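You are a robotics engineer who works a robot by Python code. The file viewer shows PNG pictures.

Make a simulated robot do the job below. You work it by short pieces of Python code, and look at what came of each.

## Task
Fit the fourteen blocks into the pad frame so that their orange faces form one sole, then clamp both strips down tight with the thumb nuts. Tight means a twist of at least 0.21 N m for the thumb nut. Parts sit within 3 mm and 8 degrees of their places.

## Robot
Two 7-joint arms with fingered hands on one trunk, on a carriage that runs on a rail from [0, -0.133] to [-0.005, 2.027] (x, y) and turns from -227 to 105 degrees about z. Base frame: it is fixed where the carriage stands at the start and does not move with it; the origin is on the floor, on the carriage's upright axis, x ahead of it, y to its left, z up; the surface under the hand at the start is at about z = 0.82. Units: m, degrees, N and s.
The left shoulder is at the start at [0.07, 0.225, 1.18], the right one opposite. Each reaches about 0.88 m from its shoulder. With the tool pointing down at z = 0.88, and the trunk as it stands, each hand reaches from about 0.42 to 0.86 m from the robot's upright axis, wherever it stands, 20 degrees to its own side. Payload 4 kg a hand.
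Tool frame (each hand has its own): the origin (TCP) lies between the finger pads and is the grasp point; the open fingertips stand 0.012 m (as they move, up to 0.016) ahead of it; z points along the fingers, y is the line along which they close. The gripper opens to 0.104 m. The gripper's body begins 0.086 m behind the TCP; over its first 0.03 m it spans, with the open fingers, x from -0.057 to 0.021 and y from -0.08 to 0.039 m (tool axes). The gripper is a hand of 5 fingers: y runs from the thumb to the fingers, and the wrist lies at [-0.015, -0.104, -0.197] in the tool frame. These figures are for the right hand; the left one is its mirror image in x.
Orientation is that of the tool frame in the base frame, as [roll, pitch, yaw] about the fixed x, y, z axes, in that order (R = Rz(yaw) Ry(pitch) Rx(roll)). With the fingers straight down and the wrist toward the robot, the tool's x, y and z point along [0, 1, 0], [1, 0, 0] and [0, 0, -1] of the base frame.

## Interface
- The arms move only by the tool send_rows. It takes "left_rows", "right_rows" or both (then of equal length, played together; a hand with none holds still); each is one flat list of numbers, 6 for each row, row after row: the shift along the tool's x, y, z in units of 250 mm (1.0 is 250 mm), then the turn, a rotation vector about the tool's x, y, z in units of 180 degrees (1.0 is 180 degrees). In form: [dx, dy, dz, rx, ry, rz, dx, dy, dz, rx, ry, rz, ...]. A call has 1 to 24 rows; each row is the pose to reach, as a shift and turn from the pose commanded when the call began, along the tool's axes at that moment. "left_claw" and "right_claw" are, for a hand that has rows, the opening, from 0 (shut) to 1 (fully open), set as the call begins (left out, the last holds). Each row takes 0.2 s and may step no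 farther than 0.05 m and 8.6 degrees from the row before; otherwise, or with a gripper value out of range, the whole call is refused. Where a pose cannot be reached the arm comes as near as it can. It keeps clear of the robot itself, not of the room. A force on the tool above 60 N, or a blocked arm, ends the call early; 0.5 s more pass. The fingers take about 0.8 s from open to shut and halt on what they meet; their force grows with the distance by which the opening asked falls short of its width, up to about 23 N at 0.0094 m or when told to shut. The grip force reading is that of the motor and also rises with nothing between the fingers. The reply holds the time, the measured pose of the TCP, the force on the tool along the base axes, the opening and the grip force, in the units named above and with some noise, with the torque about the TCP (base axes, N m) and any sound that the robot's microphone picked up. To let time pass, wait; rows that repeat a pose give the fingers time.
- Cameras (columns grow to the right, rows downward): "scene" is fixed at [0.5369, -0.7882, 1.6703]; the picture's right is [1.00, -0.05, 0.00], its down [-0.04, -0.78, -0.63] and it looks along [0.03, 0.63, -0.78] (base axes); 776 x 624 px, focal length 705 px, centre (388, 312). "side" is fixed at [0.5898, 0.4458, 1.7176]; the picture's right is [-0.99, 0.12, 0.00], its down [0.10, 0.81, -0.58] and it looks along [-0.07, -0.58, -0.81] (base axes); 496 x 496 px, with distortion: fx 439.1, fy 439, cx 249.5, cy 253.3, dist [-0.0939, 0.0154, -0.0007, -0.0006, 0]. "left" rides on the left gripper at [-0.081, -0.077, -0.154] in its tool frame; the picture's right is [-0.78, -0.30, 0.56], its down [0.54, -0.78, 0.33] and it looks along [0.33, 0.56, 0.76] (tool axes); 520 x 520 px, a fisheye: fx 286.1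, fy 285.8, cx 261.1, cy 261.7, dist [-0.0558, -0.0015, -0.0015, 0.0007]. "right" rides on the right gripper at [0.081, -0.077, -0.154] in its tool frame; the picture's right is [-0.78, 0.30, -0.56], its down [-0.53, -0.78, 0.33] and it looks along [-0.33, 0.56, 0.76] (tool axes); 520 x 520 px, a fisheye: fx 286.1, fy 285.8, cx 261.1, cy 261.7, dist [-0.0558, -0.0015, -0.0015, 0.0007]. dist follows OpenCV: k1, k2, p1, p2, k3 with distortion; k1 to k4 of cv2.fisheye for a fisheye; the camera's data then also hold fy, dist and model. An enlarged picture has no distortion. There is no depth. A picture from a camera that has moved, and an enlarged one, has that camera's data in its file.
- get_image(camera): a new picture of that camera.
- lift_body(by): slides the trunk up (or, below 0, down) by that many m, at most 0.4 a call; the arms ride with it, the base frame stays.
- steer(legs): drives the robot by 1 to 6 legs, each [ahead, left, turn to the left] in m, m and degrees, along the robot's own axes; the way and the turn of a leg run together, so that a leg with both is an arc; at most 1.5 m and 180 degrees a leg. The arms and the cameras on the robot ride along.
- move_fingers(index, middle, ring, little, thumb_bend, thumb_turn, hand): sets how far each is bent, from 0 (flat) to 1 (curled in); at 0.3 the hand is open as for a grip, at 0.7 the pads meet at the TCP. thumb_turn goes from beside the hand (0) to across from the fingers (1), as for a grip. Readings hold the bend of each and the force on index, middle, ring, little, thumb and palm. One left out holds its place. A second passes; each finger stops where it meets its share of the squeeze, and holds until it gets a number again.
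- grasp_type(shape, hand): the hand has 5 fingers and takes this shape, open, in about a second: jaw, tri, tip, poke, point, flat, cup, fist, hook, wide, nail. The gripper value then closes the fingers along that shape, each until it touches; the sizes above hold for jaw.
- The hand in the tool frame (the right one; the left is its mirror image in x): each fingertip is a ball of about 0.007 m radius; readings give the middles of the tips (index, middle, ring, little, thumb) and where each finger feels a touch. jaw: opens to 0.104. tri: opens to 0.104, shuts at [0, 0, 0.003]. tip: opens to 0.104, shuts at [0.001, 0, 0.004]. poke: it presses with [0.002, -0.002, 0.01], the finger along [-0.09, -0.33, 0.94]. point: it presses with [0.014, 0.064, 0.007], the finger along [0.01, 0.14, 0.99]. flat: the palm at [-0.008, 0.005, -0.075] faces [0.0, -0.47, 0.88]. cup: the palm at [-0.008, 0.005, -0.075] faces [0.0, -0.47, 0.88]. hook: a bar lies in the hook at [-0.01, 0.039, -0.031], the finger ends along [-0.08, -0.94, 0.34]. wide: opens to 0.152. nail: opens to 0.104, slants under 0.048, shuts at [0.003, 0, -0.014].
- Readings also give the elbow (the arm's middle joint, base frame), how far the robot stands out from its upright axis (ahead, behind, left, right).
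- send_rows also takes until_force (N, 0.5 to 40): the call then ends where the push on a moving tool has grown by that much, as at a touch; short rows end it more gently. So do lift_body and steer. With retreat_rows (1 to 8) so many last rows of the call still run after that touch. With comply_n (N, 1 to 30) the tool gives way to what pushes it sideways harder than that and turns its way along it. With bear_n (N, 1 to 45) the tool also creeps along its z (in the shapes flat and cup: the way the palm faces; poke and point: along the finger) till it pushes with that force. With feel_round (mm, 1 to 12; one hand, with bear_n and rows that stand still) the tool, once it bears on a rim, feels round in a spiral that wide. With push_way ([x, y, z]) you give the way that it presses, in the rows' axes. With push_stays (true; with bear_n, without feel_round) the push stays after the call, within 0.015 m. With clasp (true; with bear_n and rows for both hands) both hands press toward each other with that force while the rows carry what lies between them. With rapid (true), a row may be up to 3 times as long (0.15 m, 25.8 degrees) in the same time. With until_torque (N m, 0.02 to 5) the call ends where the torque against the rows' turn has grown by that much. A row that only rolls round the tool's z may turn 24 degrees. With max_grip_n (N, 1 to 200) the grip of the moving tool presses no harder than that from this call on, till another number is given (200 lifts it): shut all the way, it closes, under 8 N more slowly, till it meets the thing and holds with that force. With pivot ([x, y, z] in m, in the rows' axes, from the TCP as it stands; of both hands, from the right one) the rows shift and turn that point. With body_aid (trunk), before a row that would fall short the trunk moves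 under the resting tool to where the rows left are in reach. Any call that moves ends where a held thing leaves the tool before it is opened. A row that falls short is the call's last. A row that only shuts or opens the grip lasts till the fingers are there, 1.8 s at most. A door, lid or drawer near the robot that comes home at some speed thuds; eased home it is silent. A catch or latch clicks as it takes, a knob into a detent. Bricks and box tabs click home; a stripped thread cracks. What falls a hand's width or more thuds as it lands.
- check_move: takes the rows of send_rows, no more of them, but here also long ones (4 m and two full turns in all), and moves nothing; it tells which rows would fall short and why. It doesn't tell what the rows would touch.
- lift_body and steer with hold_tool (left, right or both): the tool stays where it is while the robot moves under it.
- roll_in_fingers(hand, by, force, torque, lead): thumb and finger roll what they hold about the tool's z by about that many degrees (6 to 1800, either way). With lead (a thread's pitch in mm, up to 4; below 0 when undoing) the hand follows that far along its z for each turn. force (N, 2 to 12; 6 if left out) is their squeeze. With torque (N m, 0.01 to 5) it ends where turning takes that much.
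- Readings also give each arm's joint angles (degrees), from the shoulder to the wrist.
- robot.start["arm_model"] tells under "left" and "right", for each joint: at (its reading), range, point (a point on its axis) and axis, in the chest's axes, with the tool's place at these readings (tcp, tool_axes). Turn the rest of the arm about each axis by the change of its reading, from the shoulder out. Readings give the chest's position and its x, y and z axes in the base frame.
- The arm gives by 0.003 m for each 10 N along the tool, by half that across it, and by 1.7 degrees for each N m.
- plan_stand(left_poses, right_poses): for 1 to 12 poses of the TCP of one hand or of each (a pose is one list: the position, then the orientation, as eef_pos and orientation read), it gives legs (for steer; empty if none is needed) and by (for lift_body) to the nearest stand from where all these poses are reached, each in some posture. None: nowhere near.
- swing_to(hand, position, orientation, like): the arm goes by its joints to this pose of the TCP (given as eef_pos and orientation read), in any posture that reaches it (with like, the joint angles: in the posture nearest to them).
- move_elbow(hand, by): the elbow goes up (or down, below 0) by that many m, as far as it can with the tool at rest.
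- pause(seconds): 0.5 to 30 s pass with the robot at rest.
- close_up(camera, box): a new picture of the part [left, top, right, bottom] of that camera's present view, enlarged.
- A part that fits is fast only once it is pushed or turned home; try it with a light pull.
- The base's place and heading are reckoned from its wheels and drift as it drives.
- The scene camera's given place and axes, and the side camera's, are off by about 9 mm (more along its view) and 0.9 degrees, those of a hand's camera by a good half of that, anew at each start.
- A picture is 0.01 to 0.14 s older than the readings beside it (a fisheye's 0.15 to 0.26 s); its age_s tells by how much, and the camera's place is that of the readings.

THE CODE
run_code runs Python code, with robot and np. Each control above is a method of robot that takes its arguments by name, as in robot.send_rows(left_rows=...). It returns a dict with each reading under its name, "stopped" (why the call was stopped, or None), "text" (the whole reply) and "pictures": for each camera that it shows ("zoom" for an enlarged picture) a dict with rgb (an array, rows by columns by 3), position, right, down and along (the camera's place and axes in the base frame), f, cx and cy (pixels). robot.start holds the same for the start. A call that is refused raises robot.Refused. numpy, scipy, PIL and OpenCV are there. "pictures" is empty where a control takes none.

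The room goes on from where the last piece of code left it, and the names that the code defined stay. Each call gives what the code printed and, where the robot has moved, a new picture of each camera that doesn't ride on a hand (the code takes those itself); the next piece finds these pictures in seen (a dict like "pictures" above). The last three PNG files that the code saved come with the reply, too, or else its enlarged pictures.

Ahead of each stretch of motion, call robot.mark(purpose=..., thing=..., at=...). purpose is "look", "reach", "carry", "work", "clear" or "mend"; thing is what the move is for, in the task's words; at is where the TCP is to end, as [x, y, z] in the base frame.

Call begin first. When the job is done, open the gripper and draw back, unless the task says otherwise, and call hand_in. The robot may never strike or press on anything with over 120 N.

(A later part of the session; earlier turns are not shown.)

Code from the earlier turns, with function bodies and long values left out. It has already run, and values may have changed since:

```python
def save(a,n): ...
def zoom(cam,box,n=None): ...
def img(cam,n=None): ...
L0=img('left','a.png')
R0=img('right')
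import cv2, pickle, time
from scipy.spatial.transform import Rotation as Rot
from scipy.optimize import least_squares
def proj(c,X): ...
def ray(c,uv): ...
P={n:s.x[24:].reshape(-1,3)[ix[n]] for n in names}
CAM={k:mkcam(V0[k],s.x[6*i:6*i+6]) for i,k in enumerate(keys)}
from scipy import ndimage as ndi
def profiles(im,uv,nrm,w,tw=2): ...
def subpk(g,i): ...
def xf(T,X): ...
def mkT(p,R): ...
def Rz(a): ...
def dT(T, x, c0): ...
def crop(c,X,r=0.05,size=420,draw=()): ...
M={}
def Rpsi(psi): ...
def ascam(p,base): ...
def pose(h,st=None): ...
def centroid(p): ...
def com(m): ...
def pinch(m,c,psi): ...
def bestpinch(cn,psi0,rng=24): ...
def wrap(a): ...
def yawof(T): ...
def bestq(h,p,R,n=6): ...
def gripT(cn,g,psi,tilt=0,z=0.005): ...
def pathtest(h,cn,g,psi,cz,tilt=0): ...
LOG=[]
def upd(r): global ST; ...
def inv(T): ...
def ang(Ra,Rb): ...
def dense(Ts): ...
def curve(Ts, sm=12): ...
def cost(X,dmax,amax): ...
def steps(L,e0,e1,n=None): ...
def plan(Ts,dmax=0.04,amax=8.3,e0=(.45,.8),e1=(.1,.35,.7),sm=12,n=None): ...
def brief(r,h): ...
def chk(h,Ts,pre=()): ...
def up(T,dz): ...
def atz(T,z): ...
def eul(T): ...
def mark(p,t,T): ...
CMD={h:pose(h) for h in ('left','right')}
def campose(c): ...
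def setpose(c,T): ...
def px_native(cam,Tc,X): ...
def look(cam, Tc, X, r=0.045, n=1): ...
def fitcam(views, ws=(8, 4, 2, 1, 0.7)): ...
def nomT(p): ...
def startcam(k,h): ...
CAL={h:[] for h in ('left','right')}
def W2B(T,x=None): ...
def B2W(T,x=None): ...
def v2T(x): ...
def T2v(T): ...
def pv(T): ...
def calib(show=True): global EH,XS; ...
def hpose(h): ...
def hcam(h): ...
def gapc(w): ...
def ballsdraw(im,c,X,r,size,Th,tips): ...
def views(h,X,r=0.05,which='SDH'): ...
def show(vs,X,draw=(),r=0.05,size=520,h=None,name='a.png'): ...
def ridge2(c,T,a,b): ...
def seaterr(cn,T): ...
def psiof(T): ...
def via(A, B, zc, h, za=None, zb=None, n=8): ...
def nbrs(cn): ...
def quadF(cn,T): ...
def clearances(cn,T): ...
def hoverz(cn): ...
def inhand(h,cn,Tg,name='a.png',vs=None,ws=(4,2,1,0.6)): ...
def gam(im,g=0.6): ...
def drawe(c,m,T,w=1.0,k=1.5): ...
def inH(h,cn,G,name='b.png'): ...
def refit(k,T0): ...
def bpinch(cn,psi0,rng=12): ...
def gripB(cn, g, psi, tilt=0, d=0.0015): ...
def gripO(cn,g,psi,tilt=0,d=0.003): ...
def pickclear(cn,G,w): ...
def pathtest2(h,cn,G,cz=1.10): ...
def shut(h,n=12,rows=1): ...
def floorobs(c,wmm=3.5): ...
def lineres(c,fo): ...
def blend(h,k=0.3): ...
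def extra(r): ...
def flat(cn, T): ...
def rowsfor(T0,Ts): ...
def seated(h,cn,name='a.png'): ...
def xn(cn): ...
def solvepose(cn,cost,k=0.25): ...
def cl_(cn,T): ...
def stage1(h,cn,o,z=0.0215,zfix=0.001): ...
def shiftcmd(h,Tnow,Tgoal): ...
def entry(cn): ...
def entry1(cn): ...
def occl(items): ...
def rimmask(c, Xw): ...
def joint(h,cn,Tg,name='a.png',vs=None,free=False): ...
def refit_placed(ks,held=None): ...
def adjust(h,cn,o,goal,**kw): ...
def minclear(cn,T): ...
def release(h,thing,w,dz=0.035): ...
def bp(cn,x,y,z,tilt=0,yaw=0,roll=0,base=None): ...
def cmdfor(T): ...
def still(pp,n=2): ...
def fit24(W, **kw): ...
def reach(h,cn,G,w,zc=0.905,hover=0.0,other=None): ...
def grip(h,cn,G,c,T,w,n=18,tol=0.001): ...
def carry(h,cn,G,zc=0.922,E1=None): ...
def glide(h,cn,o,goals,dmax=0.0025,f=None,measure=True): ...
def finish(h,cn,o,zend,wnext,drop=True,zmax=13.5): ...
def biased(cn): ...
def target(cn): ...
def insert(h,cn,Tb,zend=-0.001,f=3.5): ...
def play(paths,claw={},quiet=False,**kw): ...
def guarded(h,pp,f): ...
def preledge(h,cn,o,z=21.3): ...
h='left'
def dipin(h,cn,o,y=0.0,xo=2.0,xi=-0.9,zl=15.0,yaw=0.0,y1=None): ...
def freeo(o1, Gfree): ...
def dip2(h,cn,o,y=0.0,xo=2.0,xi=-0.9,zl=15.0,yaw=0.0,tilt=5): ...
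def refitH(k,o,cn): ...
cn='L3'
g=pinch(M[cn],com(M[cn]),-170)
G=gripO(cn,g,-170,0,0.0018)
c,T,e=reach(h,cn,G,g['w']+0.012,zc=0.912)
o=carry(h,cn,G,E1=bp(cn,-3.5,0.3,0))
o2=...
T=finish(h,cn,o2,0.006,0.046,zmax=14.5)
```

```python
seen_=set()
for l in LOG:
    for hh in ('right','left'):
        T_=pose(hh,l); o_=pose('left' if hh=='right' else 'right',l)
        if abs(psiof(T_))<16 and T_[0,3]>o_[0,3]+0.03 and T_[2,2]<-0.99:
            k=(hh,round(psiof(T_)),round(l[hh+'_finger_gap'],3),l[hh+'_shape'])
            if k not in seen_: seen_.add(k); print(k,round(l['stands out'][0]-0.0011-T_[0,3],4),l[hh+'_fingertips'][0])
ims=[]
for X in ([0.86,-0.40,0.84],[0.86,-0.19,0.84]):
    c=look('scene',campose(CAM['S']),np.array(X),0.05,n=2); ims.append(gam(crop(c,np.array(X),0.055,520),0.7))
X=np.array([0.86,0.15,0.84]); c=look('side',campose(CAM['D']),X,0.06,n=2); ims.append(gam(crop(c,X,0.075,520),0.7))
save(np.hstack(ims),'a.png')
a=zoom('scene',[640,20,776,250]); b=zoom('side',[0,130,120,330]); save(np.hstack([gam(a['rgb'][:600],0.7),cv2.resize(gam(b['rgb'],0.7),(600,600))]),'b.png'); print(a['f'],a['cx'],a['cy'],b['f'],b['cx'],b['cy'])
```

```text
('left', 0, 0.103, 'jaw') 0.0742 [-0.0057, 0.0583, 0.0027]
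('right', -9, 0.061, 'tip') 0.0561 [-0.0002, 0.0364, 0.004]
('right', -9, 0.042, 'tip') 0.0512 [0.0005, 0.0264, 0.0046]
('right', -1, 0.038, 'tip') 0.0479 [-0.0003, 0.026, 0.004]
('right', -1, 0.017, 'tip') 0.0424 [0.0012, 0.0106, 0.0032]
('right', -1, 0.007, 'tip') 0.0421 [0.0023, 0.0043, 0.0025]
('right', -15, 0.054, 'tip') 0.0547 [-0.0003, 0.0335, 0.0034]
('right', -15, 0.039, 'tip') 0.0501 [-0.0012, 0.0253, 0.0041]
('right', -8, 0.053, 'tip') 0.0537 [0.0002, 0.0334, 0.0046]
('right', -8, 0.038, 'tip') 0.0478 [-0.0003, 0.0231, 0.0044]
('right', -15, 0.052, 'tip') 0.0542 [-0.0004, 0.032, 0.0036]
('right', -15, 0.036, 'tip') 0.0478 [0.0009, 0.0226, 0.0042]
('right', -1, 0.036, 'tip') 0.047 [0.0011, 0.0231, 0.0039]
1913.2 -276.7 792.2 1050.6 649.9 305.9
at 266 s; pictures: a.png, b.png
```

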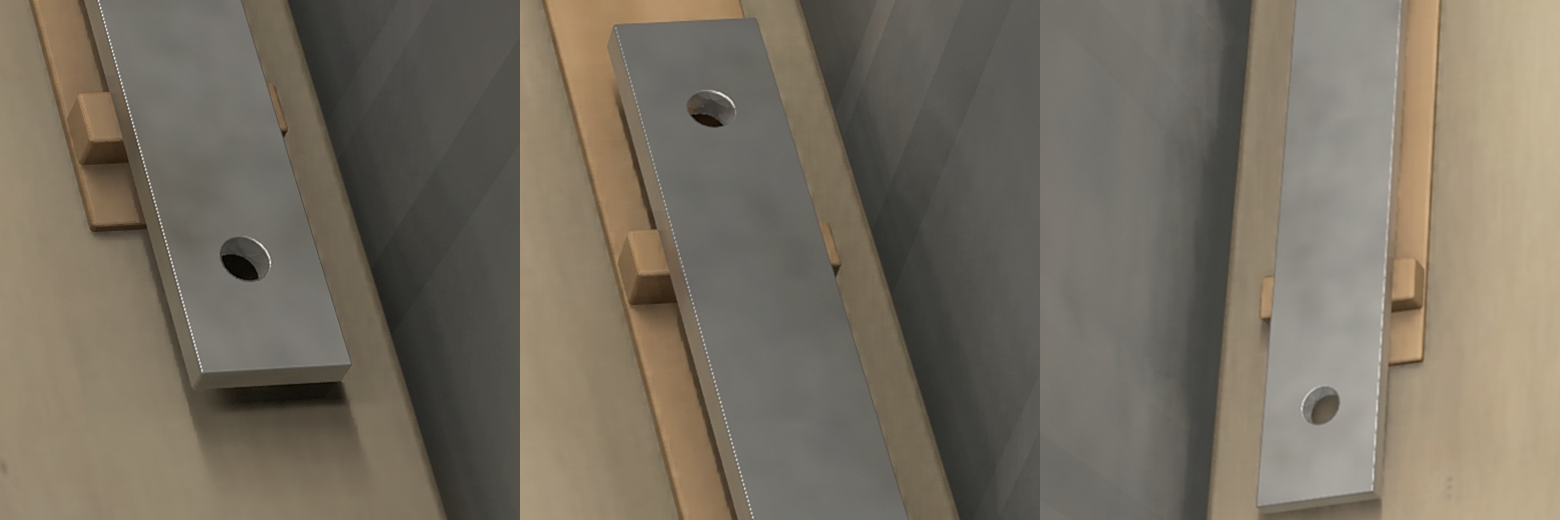

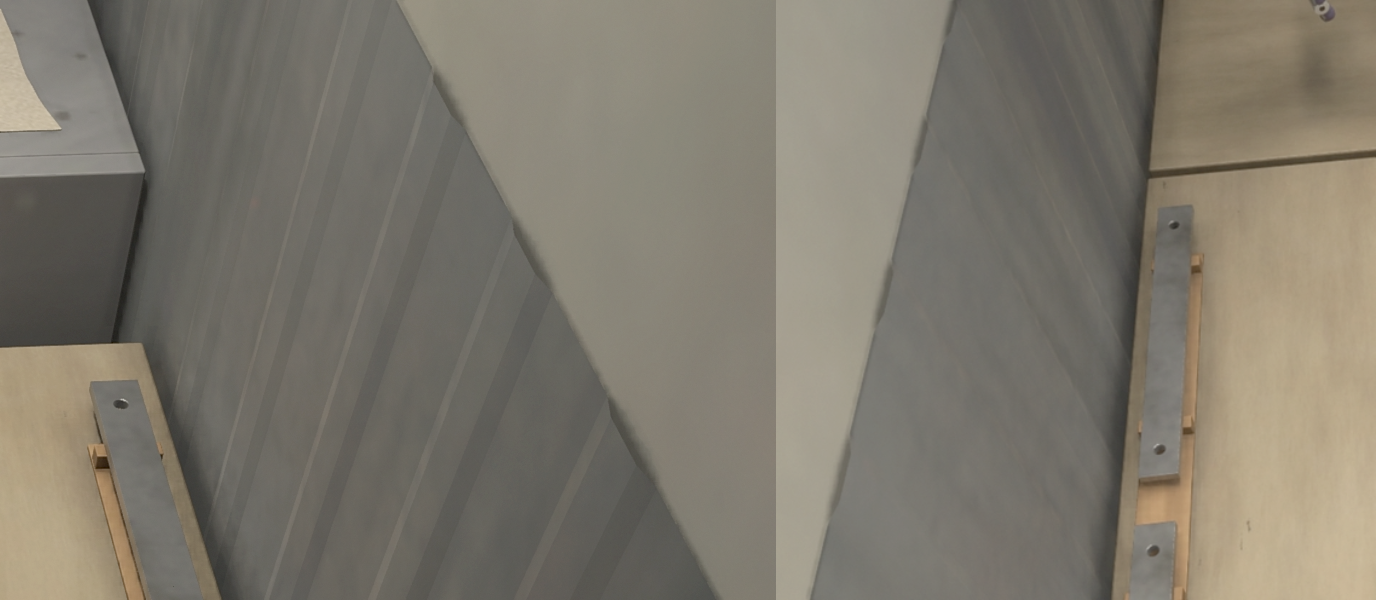

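```python
cS=ascam(a,'S')
# crest points on the top edge of the panel in the scene picture
def edgepts(im,p0,p1,w=12,n=40):
    p0,p1=np.array(p0,float),np.array(p1,float); uv=p0+(p1-p0)*np.linspace(0,1,n)[:,None]; t=(p1-p0)/np.linalg.norm(p1-p0); nr=np.tile([-t[1],t[0]],(n,1))
    s,pr=profiles(im,uv,nr,w,1); g=np.abs(np.gradient(ndi.gaussian_filter1d(pr.mean(2),1.2,axis=1),axis=1))
    return np.array([u+nr[0]*(s[0]+.5*subpk(gg,int(np.argmax(gg)))) for u,gg in zip(uv,g)])
pS=edgepts(a['rgb'],(400,8),(715,592))
def fishray(Tc,uv):
    K=np.array([[286.1,0,261.1],[0,285.8,261.7],[0,0,1]]); q=cv2.fisheye.undistortPoints(np.array(uv,float)[:,None],K,np.array([-0.0558,-0.0015,-0.0015,0.0007]))[:,0]
    d=np.c_[q,np.ones(len(q))]@Tc[:3,:3].T; return d/np.linalg.norm(d,axis=1,keepdims=True)
rays=[(cS['C'],ray(cS,pS))]
for im,k,hh,segs_ in ((L0['rgb'],'L','left',[((60,195),(130,125)),((130,125),(215,62))]),(R0['rgb'],'R','right',[((290,52),(370,100)),((370,100),(440,165))])):
    Tc=startcam(k,hh); uv=np.vstack([edgepts(im,p,q,14,12) for p,q in segs_]); rays.append((Tc[:3,3],fishray(Tc,uv)))
    o_=im.copy()
    for u in uv: cv2.circle(o_,(int(u[0]),int(u[1])),1,(255,0,0),-1)
    ims=[o_] if k=='L' else ims+[o_]
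def f(x):
    p=np.array([x[0],-0.1,x[1]]); d=np.array([x[2],1,0]); r=[]
    for C,rr in rays:
        n=np.cross(d,p-C); n/=np.linalg.norm(n); r.append(rr@n*1000)
    return np.concatenate(r)
s=least_squares(f,[0.9,1.2,-0.007],loss='cauchy',f_scale=2); print(s.x,np.round(s.fun,1)); save(np.hstack(ims),'a.png')
```

```text
[ 0.89954911  1.19810494 -0.01040193] [ -0.4  -0.3  -0.3  -0.3   0.    2.2   2.2   2.2  -1.5  -0.1  -0.1  -0.1  -0.1   0.1  -1.6   2.7   2.7   2.8  -1.6  -0.1  -1.4   0.   -1.1  -0.3   0.2   0.2  -1.1   3.2
   3.3   3.4   3.4  -0.4   0.    0.2   0.3   0.1  -0.3  -1.1  -1.   -1.3  -2.7  -2.6  -2.9   0.2  81.4  73.2 109.2  54.1 123.1 114.5 136.  101.7 101.2 105.1 159.9 158.4
 117.3  99.3  89.7 175.6 169.7 180.4 154.2 118.4   0.5   0.4   0.1   0.5   0.6   1.2   0.5   0.2  -0.3   0.1   0.   -0.8  -0.6  -0.2  -0.1   0.2  -0.1   0.1   0.5   0.3
   0.3   0.   -2.4  -8.8]
at 266 s; pictures: a.png
```

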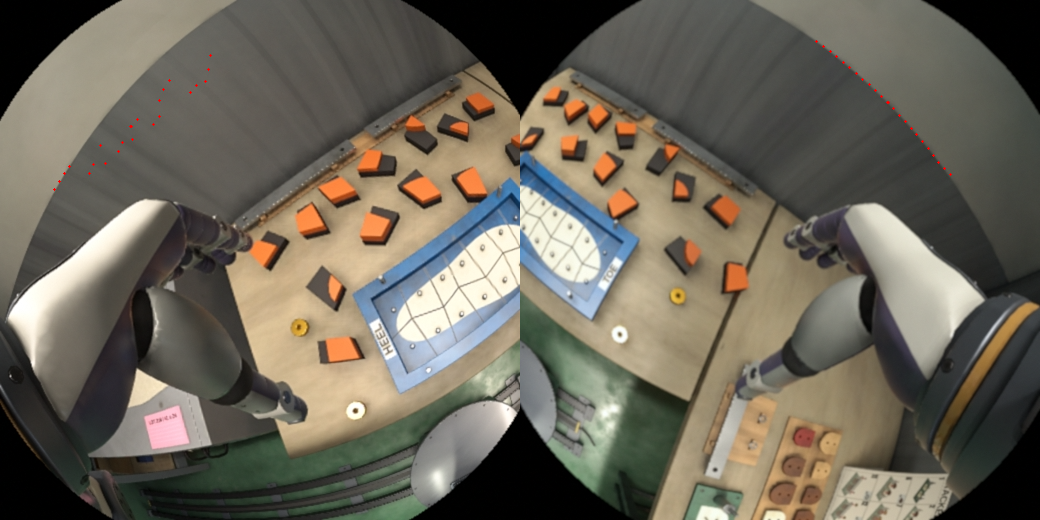

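```python
def Rtb(psi,tb): return Rpsi(psi)@Rot.from_euler('x',-tb,degrees=True).as_matrix()
print(np.round(Rtb(0,5),2))
for head in (15,20,25):
    Rb=Rz(np.radians(head)); o_=[]
    for nm,hh,p,R in (('B','right',(0.853,-0.276,0.844),Rtb(0,5)),('A','right',(0.850,0.067,0.844),Rtb(0,5)),('far','right',(0.58,-0.105,0.86),Rtb(0,3)),('near0','right',(0.432,-0.105,0.86),Rtb(0,3)),('near180','right',(0.432,-0.105,0.86),Rtb(180,3))):
        q,e,mg,ps=bestq(hh,Rb.T@(np.array(p)-[0,0,1.10]),Rb.T@R); o_.append((nm,round(e*1000),round(mg),round(np.degrees(q[3])),round(np.degrees(q[5]))))
    print(head,o_)
# strip model fit: top outline and holes
SW,SL,STH,HR,HD=0.0316,0.299,0.006,0.005,0.1247
def stripedges(c,T,w,par=None):
    sw,sl,th,hr,hd=par or (SW,SL,STH,HR,HD); Cl=xf(inv(T),c['C']); E=[]
    ys=np.arange(-sl/2+0.004,sl/2-0.003,0.004); xs=np.arange(-sw/2+0.003,sw/2-0.002,0.002)
    for sg in (1,-1):
        low=sg*Cl[0]>sw/2+0.01
        if abs(Cl[0])>0.03 or True:
            for y in ys: E.append(('w',sg,y,low))
        low=sg*Cl[1]>sl/2
        for x in xs: E.append(('l',sg,x,low))
        for a in np.arange(0,6.28,0.3): E.append(('h',sg,a,False))
    def pts(par):
        sw,sl,th,hr,hd=par
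        return np.array([[sg*sw/2,v,-th*lo] if k=='w' else [v,sg*sl/2,-th*lo] if k=='l' else [hr*np.cos(v),sg*hd+hr*np.sin(v),0] for k,sg,v,lo in E])
    X=pts((sw,sl,th,hr,hd)); N=np.array([[sg,0,0] if k=='w' else [0,sg,0] if k=='l' else [-np.cos(v),-np.sin(v),0] for k,sg,v,lo in E]); Tn=np.c_[-N[:,1],N[:,0],N[:,2]]
    uv=proj(c,xf(T,X)); tg=proj(c,xf(T,X+Tn*1e-4))-uv; tg/=np.linalg.norm(tg,axis=1,keepdims=True); nr=np.c_[-tg[:,1],tg[:,0]]
    nr*=np.sign(np.sum(nr*(proj(c,xf(T,X+N*1e-4))-uv),1))[:,None]
    ppm=c['f']/((xf(T,X)-c['C'])@c['R'][2])/1000; W_=int(w*ppm.mean())+5; s,pr=profiles(c['rgb'],uv,nr,W_,1); pr=ndi.gaussian_filter1d(pr,1.3,axis=1); H_,Wd=c['rgb'].shape[:2]; ids=[]; q=[]
    for i in range(len(X)):
        if not(W_<uv[i,0]<Wd-W_ and W_<uv[i,1]<H_-W_): continue
        p=pr[i]; g=np.linalg.norm(np.gradient(p,axis=0),axis=1); ch=np.abs(np.gradient((p[:,0]-p[:,2])/(p.sum(1)+20)))*250
        g=g if E[i][0]=='h' else 0.5*g+ch; best=None
        for j in range(6,len(g)-6):
            if g[j]>1.5 and g[j]>=g[j-1] and g[j]>g[j+1] and np.ptp(p[j-6])<0.22*p[j-6].max()+4:
                sc_=g[j]/(1+2*(s[j]/(w*ppm[i]))**2)
                if best is None or sc_>best[0]: best=(sc_,j)
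        if best: ids.append(i); q.append(uv[i]+nr[i]*(s[0]+0.5*subpk(g,best[1])))
    ids=np.array(ids,int); return dict(c=c,pts=lambda par:pts(par)[ids],q=np.array(q).reshape(-1,2),n=nr[ids],ppm=ppm[ids],kind=np.array([E[i][0] for i in ids]),all=X)
def stripviews(T):
    return [look(nm,campose(CAM[k]),xf(T,[0,v,0]),0.055) for nm,k in (('scene','S'),('side','D')) for v in (0.11,0,-0.11)]
def fitstrip(T,vs,ws=(3,1.5,0.8),free=False,sig=(.004,.004,.004,.03,.04,.03)):
    x=np.zeros(11); p0=np.array([SW,SL,STH,HR,HD]); sg=np.r_[sig,[.001 if free else 1e-6]*5]
    for w in ws:
        es=[stripedges(c,dT(T,x,np.zeros(3)),w,tuple(p0+x[6:])) for c in vs]; es=[e for e in es if len(e['q'])]
        def f(x,sp=False):
            r=[np.sum((proj(e['c'],xf(dT(T,x,np.zeros(3)),e['pts'](p0+x[6:])))-e['q'])*e['n'],1)/e['ppm'] for e in es]
            return r if sp else np.concatenate([a/0.2 for a in r]+[x/sg])
        x=least_squares(f,x,loss='cauchy',f_scale=max(0.8,w*1.3),x_scale=[1e-3]*3+[.01]*3+[1e-3]*5).x
    return dT(T,x,np.zeros(3)),p0+x[6:],[(len(a),round(float(np.median(abs(a))),2)) for a in f(x,True)],x
TS={}
for nm,(a_,b_) in (('A',('H1','H2')),('B',('H3','H4'))):
    d=P[a_]-P[b_]; T0=mkT((P[a_]+P[b_])/2,Rz(np.arctan2(d[1],d[0])-np.pi/2)); vs=stripviews(T0)
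    TS[nm],par,inf,x=fitstrip(T0,vs,free=True,sig=(.004,.004,.004,.001,.001,.03)); print(nm,pv(TS[nm]),np.round(par*1000,2),inf)
save(crop(vs[0],xf(T0,[0,0.11,0]),0.05,300),'a.png')
```

```text
[[ 0.    1.    0.09]
 [ 1.    0.    0.  ]
 [ 0.    0.09 -1.  ]]
15 [('B', 0, 47, 49, -52), ('A', 0, 18, 20, -54), ('far', 0, 21, 123, -91), ('near0', 55, 1, 143, -106), ('near180', 0, 17, 104, -98)]
20 [('B', 0, 54, 56, -52), ('A', 0, 36, 38, -61), ('far', 0, 17, 127, -95), ('near0', 87, 1, 143, -105), ('near180', 0, 16, 109, -99)]
25 [('B', 0, 59, 61, -52), ('A', 0, 47, 49, -65), ('far', 0, 14, 130, -93), ('near0', 121, 1, 143, -103), ('near180', 0, 15, 113, -100)]
A [851.08  67.21 842.83   0.03   0.01   0.44] [ 31.65 298.95   0.     4.94 124.73] [(117, 0.06), (145, 0.05), (111, 0.05), (94, 0.04), (92, 0.05), (104, 0.08)]
B [ 854.3  -275.93  842.71   -0.04    0.03    0.6 ] [ 31.69 299.24  -0.18   4.9  124.82] [(100, 0.11), (83, 0.08), (90, 0.06), (118, 0.09), (169, 0.07), (124, 0.07)]
at 266 s; pictures: a.png
```

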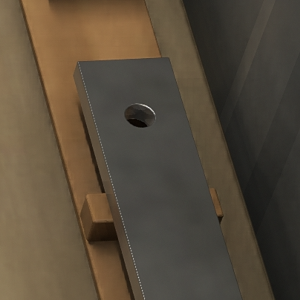

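```python
import inspect
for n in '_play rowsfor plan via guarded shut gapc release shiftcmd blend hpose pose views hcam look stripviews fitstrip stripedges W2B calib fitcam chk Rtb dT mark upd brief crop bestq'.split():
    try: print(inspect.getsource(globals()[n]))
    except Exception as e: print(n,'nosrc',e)
a=img('scene','s0.png'); b=img('side','d0.png')
```

```text
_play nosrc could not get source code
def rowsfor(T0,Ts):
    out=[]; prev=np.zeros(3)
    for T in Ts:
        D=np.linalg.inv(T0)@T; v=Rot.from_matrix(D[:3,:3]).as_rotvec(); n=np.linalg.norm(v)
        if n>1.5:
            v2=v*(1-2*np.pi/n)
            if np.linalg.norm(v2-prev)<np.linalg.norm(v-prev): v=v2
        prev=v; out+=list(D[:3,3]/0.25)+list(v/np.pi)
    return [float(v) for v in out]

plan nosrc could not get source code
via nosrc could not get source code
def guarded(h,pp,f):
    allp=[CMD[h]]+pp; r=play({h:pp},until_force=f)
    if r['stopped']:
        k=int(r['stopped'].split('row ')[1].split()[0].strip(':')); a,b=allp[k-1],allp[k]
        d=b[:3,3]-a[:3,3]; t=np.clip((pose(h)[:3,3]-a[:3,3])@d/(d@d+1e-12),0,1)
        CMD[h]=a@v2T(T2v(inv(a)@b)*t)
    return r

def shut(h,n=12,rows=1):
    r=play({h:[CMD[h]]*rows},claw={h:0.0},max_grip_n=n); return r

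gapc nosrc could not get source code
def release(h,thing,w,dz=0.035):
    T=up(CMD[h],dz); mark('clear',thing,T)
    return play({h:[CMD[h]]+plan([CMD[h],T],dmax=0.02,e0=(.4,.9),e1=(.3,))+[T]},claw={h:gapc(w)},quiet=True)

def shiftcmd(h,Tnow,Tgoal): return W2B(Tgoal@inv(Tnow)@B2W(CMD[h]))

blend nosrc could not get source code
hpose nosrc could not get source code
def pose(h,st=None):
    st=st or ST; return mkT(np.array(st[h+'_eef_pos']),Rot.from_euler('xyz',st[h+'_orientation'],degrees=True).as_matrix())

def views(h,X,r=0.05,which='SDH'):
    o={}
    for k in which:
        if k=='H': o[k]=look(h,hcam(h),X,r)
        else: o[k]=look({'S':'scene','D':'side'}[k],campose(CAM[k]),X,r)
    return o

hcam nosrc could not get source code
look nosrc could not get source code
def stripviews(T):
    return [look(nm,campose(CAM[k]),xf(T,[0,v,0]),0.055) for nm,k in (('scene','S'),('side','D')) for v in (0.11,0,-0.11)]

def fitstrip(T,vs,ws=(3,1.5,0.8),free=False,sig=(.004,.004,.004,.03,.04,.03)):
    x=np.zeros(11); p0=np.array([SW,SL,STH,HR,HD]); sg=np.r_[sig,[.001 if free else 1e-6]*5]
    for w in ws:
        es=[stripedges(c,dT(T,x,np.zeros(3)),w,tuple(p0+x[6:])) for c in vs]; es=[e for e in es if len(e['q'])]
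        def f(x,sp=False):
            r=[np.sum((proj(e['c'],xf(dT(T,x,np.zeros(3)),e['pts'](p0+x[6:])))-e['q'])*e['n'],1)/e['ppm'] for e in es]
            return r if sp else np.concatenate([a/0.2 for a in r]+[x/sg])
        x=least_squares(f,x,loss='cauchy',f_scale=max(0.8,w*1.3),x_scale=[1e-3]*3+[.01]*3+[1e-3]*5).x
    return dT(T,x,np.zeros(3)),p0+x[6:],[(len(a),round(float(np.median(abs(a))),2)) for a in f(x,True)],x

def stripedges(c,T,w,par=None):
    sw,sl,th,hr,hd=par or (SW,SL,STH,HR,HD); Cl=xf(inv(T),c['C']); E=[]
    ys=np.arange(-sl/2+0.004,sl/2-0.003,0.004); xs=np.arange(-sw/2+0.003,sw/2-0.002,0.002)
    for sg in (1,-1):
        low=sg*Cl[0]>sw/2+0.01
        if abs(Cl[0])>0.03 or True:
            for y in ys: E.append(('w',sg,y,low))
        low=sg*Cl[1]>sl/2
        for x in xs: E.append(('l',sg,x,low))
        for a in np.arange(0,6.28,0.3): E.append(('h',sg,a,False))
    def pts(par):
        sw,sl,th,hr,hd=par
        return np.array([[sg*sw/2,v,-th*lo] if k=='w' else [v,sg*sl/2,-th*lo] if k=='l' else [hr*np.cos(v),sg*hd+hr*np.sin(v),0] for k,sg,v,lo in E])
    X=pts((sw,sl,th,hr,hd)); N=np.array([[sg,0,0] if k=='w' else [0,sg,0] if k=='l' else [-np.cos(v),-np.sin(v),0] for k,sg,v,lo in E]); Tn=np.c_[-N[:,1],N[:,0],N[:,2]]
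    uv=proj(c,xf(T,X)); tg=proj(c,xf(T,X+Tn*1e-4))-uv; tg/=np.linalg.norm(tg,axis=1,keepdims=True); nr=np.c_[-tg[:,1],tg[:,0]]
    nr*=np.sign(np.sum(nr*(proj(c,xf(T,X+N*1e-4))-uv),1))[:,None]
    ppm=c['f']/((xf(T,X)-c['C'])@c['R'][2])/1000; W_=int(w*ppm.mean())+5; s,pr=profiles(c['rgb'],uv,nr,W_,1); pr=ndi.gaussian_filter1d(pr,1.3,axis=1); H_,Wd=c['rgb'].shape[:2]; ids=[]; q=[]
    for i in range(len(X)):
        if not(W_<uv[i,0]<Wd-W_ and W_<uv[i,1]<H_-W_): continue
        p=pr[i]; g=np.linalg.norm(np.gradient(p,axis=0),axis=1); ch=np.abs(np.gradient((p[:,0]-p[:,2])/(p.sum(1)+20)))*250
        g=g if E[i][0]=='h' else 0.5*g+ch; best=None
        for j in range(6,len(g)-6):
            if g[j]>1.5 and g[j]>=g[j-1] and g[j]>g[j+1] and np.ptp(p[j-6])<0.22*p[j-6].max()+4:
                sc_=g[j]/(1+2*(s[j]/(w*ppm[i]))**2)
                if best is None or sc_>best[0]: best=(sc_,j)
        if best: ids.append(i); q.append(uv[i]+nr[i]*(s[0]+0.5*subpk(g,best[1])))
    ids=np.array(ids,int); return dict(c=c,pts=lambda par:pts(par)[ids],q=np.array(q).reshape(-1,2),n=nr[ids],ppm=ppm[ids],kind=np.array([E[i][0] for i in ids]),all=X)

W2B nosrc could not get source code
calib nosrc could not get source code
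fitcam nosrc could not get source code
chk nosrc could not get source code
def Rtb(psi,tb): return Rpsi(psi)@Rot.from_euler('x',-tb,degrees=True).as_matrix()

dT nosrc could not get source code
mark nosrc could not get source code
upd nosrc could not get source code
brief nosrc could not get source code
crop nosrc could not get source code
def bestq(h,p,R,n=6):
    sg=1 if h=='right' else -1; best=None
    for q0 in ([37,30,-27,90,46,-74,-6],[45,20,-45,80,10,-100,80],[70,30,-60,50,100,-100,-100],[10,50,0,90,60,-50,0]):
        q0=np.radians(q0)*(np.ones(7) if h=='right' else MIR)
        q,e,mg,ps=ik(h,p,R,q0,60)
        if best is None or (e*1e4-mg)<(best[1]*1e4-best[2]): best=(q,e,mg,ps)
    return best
at 266 s; pictures: s0.png, d0.png
```

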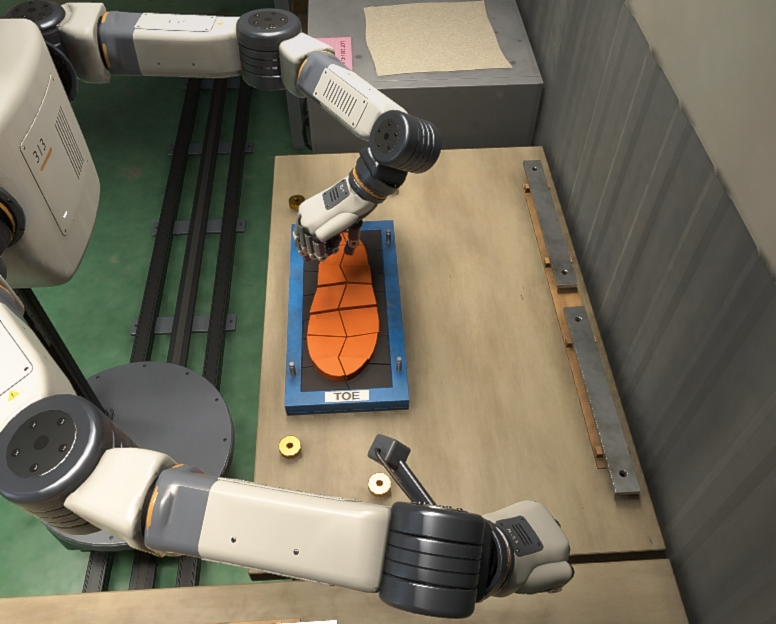

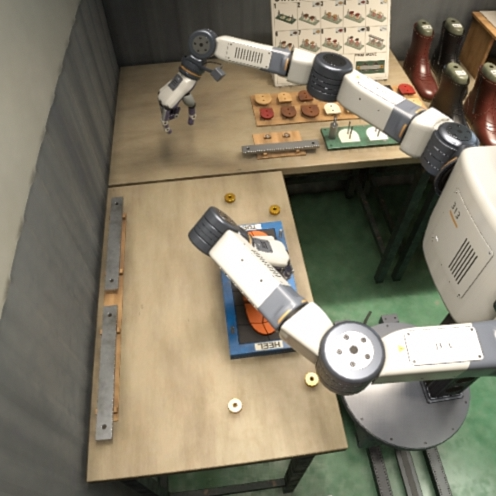

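```python
zoom('scene',[550,290,680,510],'zB.png')
zoom('scene',[490,140,620,320],'zA.png')
zoom('side',[70,290,150,450],'zA2.png')
```

```text
at 266 s; pictures: zB.png, zA.png, zA2.png
```

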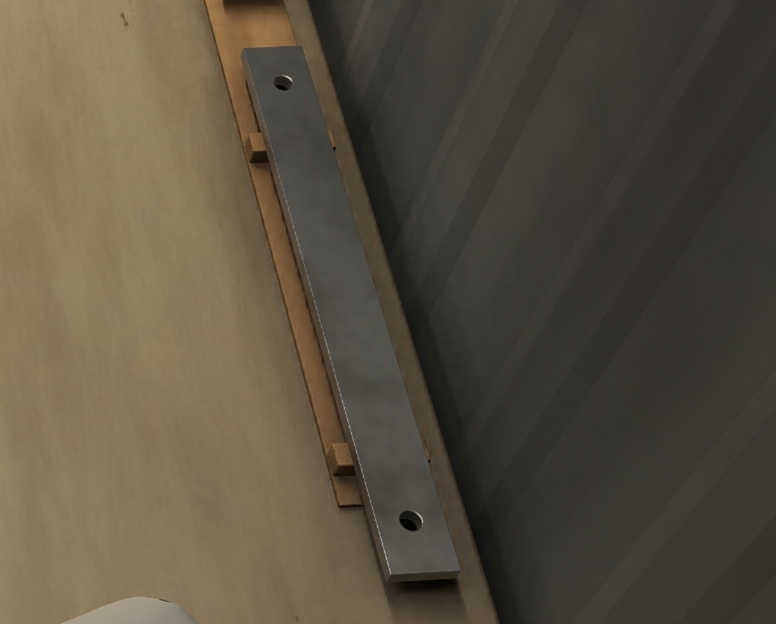

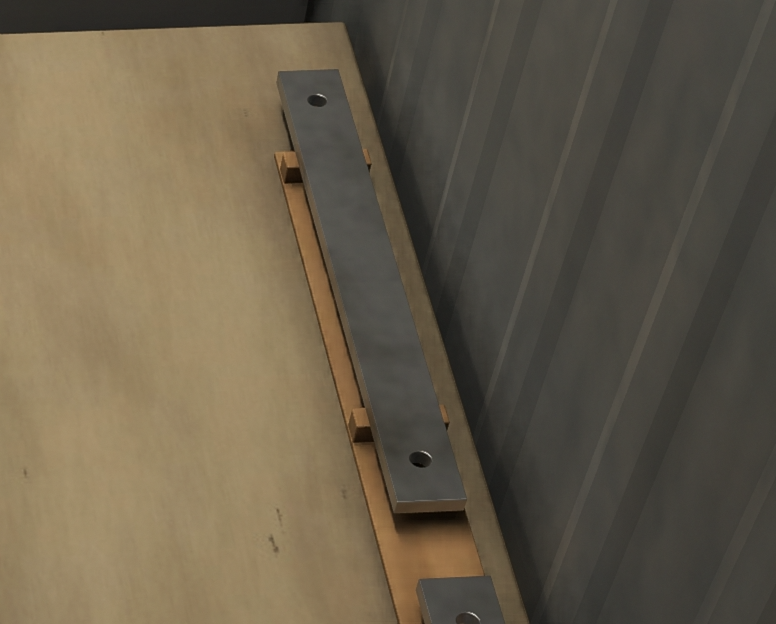

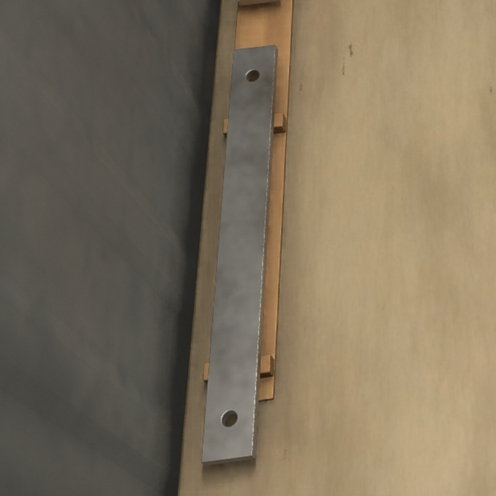

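```python
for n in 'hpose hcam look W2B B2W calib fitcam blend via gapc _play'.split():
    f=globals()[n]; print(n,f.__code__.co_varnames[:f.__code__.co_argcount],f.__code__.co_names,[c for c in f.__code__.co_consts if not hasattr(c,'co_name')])
print('XS',XS); print(CAL.keys() if isinstance(CAL,dict) else len(CAL))
print(pv(CMD['left']),pv(CMD['right']))
A=CMD['left']; B=mkT(np.array([0.47,0.31,1.0]),Rpsi(-45))
W_=via(A,B,1.0,'left'); pp=plan(W_)
for T in pp: print(np.round(T[:3,3],3),round(psiof(T)))
def reach(h,T,hd,ch=1.0936):
    R=Rz(-hd)[:3,:3]; p=R@(T[:3,3]-np.array([0,0,ch]))
    q,e,mg,ps=bestq(h,p,R@T[:3,:3]); return np.round(np.degrees(q)),round(e,4),round(mg)
print(Rz(20))
for nm in 'BA':
  for tb in (5,1.5,0):
    for hd in (15,20,25):
        print(nm,tb,hd,reach('right',mkT(TS[nm][:3,3],Rtb(0.5,tb)),hd))
```

```text
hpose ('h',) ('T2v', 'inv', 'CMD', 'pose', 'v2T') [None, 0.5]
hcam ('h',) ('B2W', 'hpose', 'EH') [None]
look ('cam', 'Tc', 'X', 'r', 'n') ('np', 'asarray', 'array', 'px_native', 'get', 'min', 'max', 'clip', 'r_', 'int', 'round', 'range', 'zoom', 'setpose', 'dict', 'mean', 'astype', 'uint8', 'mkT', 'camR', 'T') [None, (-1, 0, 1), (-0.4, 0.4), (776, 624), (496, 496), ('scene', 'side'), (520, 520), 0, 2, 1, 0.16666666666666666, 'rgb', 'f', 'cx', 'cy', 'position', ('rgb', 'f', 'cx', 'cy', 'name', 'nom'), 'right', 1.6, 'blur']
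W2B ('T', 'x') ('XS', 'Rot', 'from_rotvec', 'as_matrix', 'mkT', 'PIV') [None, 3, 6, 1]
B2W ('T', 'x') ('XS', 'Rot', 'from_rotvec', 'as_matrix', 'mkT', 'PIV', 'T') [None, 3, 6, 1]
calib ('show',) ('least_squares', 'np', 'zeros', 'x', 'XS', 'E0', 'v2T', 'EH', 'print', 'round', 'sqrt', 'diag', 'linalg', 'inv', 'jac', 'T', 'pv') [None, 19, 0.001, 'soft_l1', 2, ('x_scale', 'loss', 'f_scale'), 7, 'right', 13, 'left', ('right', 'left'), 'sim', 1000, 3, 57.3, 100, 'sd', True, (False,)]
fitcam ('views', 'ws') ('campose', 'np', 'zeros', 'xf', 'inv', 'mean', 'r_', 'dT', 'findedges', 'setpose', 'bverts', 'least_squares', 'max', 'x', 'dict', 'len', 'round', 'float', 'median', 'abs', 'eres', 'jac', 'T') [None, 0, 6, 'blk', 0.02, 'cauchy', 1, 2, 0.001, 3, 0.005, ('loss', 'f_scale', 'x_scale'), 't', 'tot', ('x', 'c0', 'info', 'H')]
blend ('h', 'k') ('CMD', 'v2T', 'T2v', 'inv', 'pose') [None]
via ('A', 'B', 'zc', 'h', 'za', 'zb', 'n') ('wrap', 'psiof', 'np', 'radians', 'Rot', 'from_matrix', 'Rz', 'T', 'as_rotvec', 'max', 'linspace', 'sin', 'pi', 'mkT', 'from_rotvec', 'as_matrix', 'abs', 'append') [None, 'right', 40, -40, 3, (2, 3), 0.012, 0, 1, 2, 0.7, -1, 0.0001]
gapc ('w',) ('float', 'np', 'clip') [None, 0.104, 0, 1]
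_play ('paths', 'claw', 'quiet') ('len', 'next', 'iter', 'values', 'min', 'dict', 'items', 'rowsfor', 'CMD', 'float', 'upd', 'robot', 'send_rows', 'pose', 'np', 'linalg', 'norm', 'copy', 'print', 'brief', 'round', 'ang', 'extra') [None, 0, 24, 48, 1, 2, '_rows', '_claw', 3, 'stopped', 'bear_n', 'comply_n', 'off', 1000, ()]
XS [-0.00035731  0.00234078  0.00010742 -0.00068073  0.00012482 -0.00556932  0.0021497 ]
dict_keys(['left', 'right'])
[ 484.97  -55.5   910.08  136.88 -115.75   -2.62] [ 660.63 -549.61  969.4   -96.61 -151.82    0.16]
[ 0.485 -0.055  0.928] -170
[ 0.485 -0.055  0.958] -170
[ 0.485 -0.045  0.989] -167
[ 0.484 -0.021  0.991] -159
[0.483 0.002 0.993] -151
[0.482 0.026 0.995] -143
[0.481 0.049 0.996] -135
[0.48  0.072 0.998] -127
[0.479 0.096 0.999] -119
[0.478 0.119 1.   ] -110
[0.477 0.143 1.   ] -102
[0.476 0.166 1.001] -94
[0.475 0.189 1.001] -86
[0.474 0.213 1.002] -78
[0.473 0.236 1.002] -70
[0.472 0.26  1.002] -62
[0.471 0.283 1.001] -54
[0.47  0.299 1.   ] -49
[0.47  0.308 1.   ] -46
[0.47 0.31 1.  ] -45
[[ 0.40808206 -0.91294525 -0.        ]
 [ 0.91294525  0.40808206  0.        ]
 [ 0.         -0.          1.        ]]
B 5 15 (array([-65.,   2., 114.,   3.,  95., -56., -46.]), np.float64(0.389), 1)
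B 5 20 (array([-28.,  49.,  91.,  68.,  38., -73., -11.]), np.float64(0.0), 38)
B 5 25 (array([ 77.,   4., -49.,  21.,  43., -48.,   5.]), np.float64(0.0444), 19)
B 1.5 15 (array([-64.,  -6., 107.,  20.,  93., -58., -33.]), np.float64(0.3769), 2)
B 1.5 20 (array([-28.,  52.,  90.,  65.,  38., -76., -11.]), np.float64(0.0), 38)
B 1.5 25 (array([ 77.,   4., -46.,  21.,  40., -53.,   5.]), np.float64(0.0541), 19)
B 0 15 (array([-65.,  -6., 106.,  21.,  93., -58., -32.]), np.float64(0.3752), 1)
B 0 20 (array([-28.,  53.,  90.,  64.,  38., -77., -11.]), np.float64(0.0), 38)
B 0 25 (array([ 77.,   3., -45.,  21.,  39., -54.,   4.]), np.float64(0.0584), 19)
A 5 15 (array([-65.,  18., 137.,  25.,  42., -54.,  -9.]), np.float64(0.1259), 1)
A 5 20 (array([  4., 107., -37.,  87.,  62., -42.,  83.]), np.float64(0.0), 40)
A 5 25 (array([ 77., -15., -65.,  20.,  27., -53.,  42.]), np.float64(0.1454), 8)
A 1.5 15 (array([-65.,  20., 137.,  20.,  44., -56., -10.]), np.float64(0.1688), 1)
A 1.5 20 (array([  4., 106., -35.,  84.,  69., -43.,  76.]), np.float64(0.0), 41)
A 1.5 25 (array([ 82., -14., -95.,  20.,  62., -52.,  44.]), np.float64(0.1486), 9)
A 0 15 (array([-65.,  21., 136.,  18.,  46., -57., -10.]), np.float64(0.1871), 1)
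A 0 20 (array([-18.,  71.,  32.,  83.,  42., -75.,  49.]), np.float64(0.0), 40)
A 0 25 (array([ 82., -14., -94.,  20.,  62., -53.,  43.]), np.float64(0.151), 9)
at 266 s; pictures: none, as the robot has not moved
```

```python
def reach(h,T,hd,ch=1.0936):
    R=Rz(-np.radians(hd))[:3,:3]; p=R@(T[:3,3]-np.array([0,0,ch]))
    q,e,mg,ps=bestq(h,p,R@T[:3,:3]); return np.round(np.degrees(q)),round(float(e),4),round(mg)
for nm in 'BA':
  for tb in (5,1.5):
    for hd in (15,20,25):
        print(nm,tb,hd,reach('right',mkT(TS[nm][:3,3],Rtb(0.5,tb)),hd))
for hd in (0,10,20):
    print('far',hd,reach('right',mkT(np.array([0.58,-0.105,0.87]),Rtb(0.4,1.5)),hd))
    print('near',hd,reach('right',mkT(np.array([0.432,-0.105,0.87]),Rtb(0.4,1.5)),hd))
for hd in (0,20):
  for h_,ks in (('right',('N3','N4','T3','T4')),('left',('N1','N2','T1','T2'))):
    for k in ks:
        p=np.r_[P[k][:2],0.87 if k[0]=='T' else 0.83]; sg=1 if h_=='right' else -1
        print(hd,h_,k,[(ps,reach(h_,mkT(p,Rpsi(sg*ps)),hd)[1:]) for ps in (0,30,60,90)])
```

```text
B 5 15 (array([ 72.,  45., -62.,  49.,  58., -52.,  19.]), 0.0, 47)
B 5 20 (array([ 68.,  54., -59.,  55.,  58., -53.,  21.]), 0.0, 53)
B 5 25 (array([ 62.,  63., -56.,  61.,  60., -52.,  23.]), 0.0, 59)
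B 1.5 15 (array([ 74.,  43., -63.,  43.,  61., -55.,  15.]), 0.0, 41)
B 1.5 20 (array([ 70.,  52., -61.,  51.,  61., -56.,  18.]), 0.0, 49)
B 1.5 25 (array([ 65.,  61., -57.,  56.,  62., -56.,  20.]), 0.0, 54)
A 5 15 (array([ 81.,   2., -70.,  20.,  42., -54.,  40.]), 0.0, 18)
A 5 20 (array([ 77.,  15., -68.,  38.,  38., -60.,  47.]), 0.0, 36)
A 5 25 (array([ 75.,  25., -66.,  49.,  37., -65.,  51.]), 0.0, 47)
A 1.5 15 (array([ 80.,  -3., -38.,  14.,  18., -57.,  32.]), 0.0068, 12)
A 1.5 20 (array([ 80.,  12., -70.,  31.,  45., -60.,  43.]), 0.0, 29)
A 1.5 25 (array([ 77.,  24., -68.,  44.,  42., -65.,  47.]), 0.0, 42)
far 0 (array([ 72.,  36., -73., 109.,  43., -86.,  68.]), 0.0, 29)
near 0 (array([  72.,   42.,  -78.,  138.,   41., -100.,   87.]), 0.0, 6)
far 10 (array([ 69.,  51., -70., 118.,  43., -87.,  71.]), 0.0, 26)
near 10 (array([  68.,   55.,  -75.,  143.,   42., -102.,   91.]), 0.0222, 1)
far 20 (array([ 42.,  59., -39., 126.,  39., -95.,  66.]), 0.0, 18)
near 20 (array([  51.,   69.,  -58.,  143.,   41., -104.,   92.]), 0.0845, 1)
0 right N3 [(0, (0.0, 9)), (30, (0.0, 18)), (60, (0.0, 29)), (90, (0.0, 40))]
0 right N4 [(0, (0.0, 36)), (30, (0.0, 46)), (60, (0.0, 45)), (90, (0.0, 26))]
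0 right T3 [(0, (0.0, 33)), (30, (0.0, 39)), (60, (0.0, 46)), (90, (0.0, 32))]
0 right T4 [(0, (0.0, 3)), (30, (0.0, 9)), (60, (0.0, 19)), (90, (0.0, 30))]
0 left N1 [(0, (0.0, 5)), (30, (0.0, 7)), (60, (0.0, 16)), (90, (0.0, 27))]
0 left N2 [(0, (0.0, 36)), (30, (0.0, 41)), (60, (0.0, 50)), (90, (0.0, 36))]
0 left T1 [(0, (0.0, 15)), (30, (0.0, 13)), (60, (0.0, 19)), (90, (0.0, 29))]
0 left T2 [(0, (0.0, 27)), (30, (0.0, 41)), (60, (0.0, 48)), (90, (0.0, 40))]
20 right N3 [(0, (0.0, 2)), (30, (0.0, 11)), (60, (0.0, 22)), (90, (0.0, 31))]
20 right N4 [(0, (0.0, 27)), (30, (0.0, 37)), (60, (0.0, 32)), (90, (0.0, 29))]
20 right T3 [(0, (0.0, 19)), (30, (0.0, 25)), (60, (0.0, 37)), (90, (0.0, 41))]
20 right T4 [(0, (0.0815, 1)), (30, (0.0201, 1)), (60, (0.0, 9)), (90, (0.0, 19))]
20 left N1 [(0, (0.0, 21)), (30, (0.0, 23)), (60, (0.0, 32)), (90, (0.0, 40))]
20 left N2 [(0, (0.0, 39)), (30, (0.0, 41)), (60, (0.0, 38)), (90, (0.0, 28))]
20 left T1 [(0, (0.0, 25)), (30, (0.0, 29)), (60, (0.0, 36)), (90, (0.0, 33))]
20 left T2 [(0, (0.0, 19)), (30, (0.0, 24)), (60, (0.0, 23)), (90, (0.0, 15))]
at 266 s; pictures: none, as the robot has not moved
```

```python
A=CMD['left']; B=mkT(np.array([0.503,0.125,0.97]),Rpsi(-70))
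pp=plan(via(A,B,0.97,'left'))
print(len(pp))
mark('clear','blocks',B)
r=play({'left':pp})
robot.mark(purpose='reach',thing='strip',at=[0.808,-0.291,0.97])
r=robot.steer(legs=[[0,0,20]]); upd(r); print(r['text'])
```

```text
16
left t=269.7 stop=None pos=[0.5035, 0.1249, 0.972] ori=[-179.8, 0.1, 20.2] F=[-0.4, -0.7, -0.9] M=[-0.01, 0.05, -0.01] gap=0.045 ff=[0.1, 0.0, 0.1, 0.0, 0.0, 0.0] q=[101.8, 52.4, -91.8, 108.5, 108.6, -59.2, -15.7] off [ 0.5 -0.1  2. ] 0.3
clock: 271.3
left_eef_pos: [0.4323, 0.2858, 0.9718]
left_orientation: [-179.9, -0.1, 39.6]
left_contact_force: [0.3, 0.9, 0.0]
left_moment: [0.0, 0.0, 0.01]
left_finger_gap: 0.045
left_grasp_force: 0.0
left_shape: tip
left_bend: [0.51, 0.93, 0.95, 0.96, 0.52, 1.0]
left_finger forces: [0.0, 0.1, 0.0, 0.0, 0.0, 0.0]
left_fingertips: [[0.0001, 0.0301, 0.0045], [0.0081, -0.0042, -0.0472], [0.025, -0.0068, -0.0555], [0.036, -0.0083, -0.0609], [0.0002, -0.0314, 0.0022]]
left_joint angles: [101.8, 52.4, -91.8, 108.6, 108.6, -59.0, -15.8]
left_elbow: [0.1112, 0.5461, 1.1367]
right_eef_pos: [0.8072, -0.2966, 0.9671]
right_orientation: [-179.6, 0.0, 134.7]
right_contact_force: [0.5, 0.1, -0.3]
right_moment: [0.02, 0.0, -0.03]
right_finger_gap: 0.0512
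right_grasp_force: 0.1
right_shape: tip
right_bend: [0.51, 0.93, 0.95, 0.96, 0.5, 1.0]
right_finger forces: [0.0, 0.0, 0.1, 0.0, 0.0, 0.0]
right_fingertips: [[0.0012, 0.032, 0.0038], [-0.0084, -0.0034, -0.0481], [-0.0245, -0.0075, -0.0548], [-0.0355, -0.0089, -0.0608], [0.0001, -0.0342, 0.003]]
right_joint angles: [96.3, 55.4, -85.3, 38.5, 109.5, -72.0, -44.3]
right_elbow: [0.4267, -0.3722, 1.1186]
trunk travel left (down, up): [-0.589, 0.351]
robot x, y, heading: [0.0023, 0.0029, 19.4]
stands out: [0.867, 0.237, 2.161, 0.664]
chest position: [0.0006, -0.0015, 1.0946]
chest axes: [[0.9422, 0.3349, 0.0001], [-0.3349, 0.9422, 0.0007], [0.0001, -0.0007, 1.0]]
at 271 s; pictures: scene, side
```

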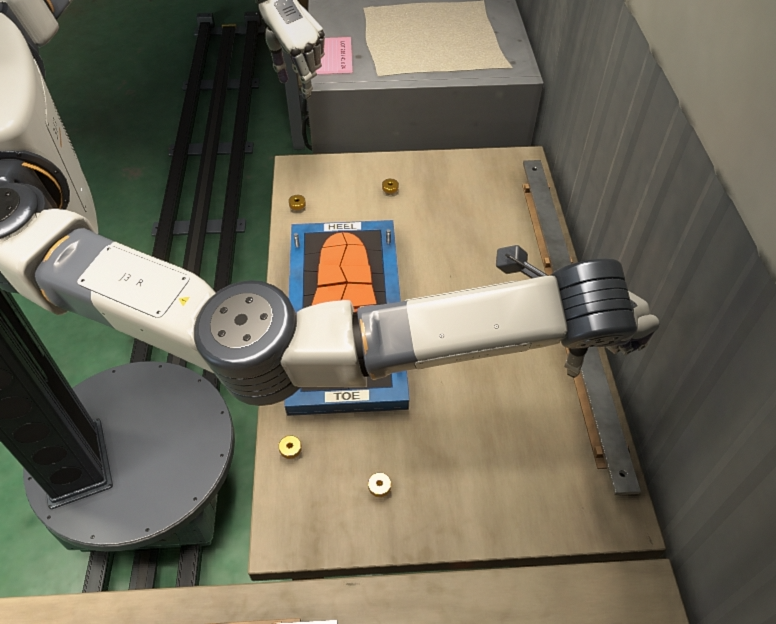

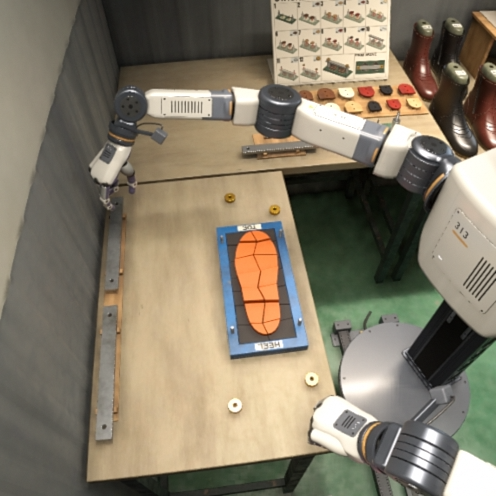

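```python
Rr=mkT(np.zeros(3),Rz(np.radians(19.6)))
for h_ in ('left','right'):
    CMD[h_]=Rr@CMD[h_]; print(h_,np.round(T2v(inv(CMD[h_])@pose(h_))*[1e3,1e3,1e3,57.3,57.3,57.3],2))
h='right'; print(SW,SL,STH,HR,HD)
img('right','r0.png')
vs=[look('right',hcam(h),xf(TS['B'],[0,v,0]),0.06) for v in (0.11,0,-0.11)]
T,par,info,x=fitstrip(TS['B'],vs,ws=(5,3,1.5,0.8),sig=(.006,.006,.001,.003,.003,.02)); print(np.round(x[:6]*[1e3,1e3,1e3,57.3,57.3,57.3],2),info)
def stripdraw(c,T,size=None):
    from PIL import Image,ImageDraw
    im=Image.fromarray(gam(c['rgb'],0.7)) ; d=ImageDraw.Draw(im)
    e=stripedges(c,T,1.0)
    for u in proj(c,xf(T,e['all'])): d.ellipse([u[0]-1,u[1]-1,u[0]+1,u[1]+1],fill=(0,255,0))
    return np.array(im.resize((size,size)) if size else im)
save(np.hstack([stripdraw(c,T,480) for c in vs]),'hs.png')
```

```text
left [-0.15  0.77 -1.8   0.1   0.1  -0.  ]
right [-0.65  0.03  2.3   0.28 -0.   -0.04]
0.0316 0.299 0.006 0.005 0.1247
[ 2.58 -1.94  0.12 -0.12 10.74 -0.22] [(79, 0.04), (65, 0.03), (70, 0.12)]
at 271 s; pictures: r0.png, hs.png
```

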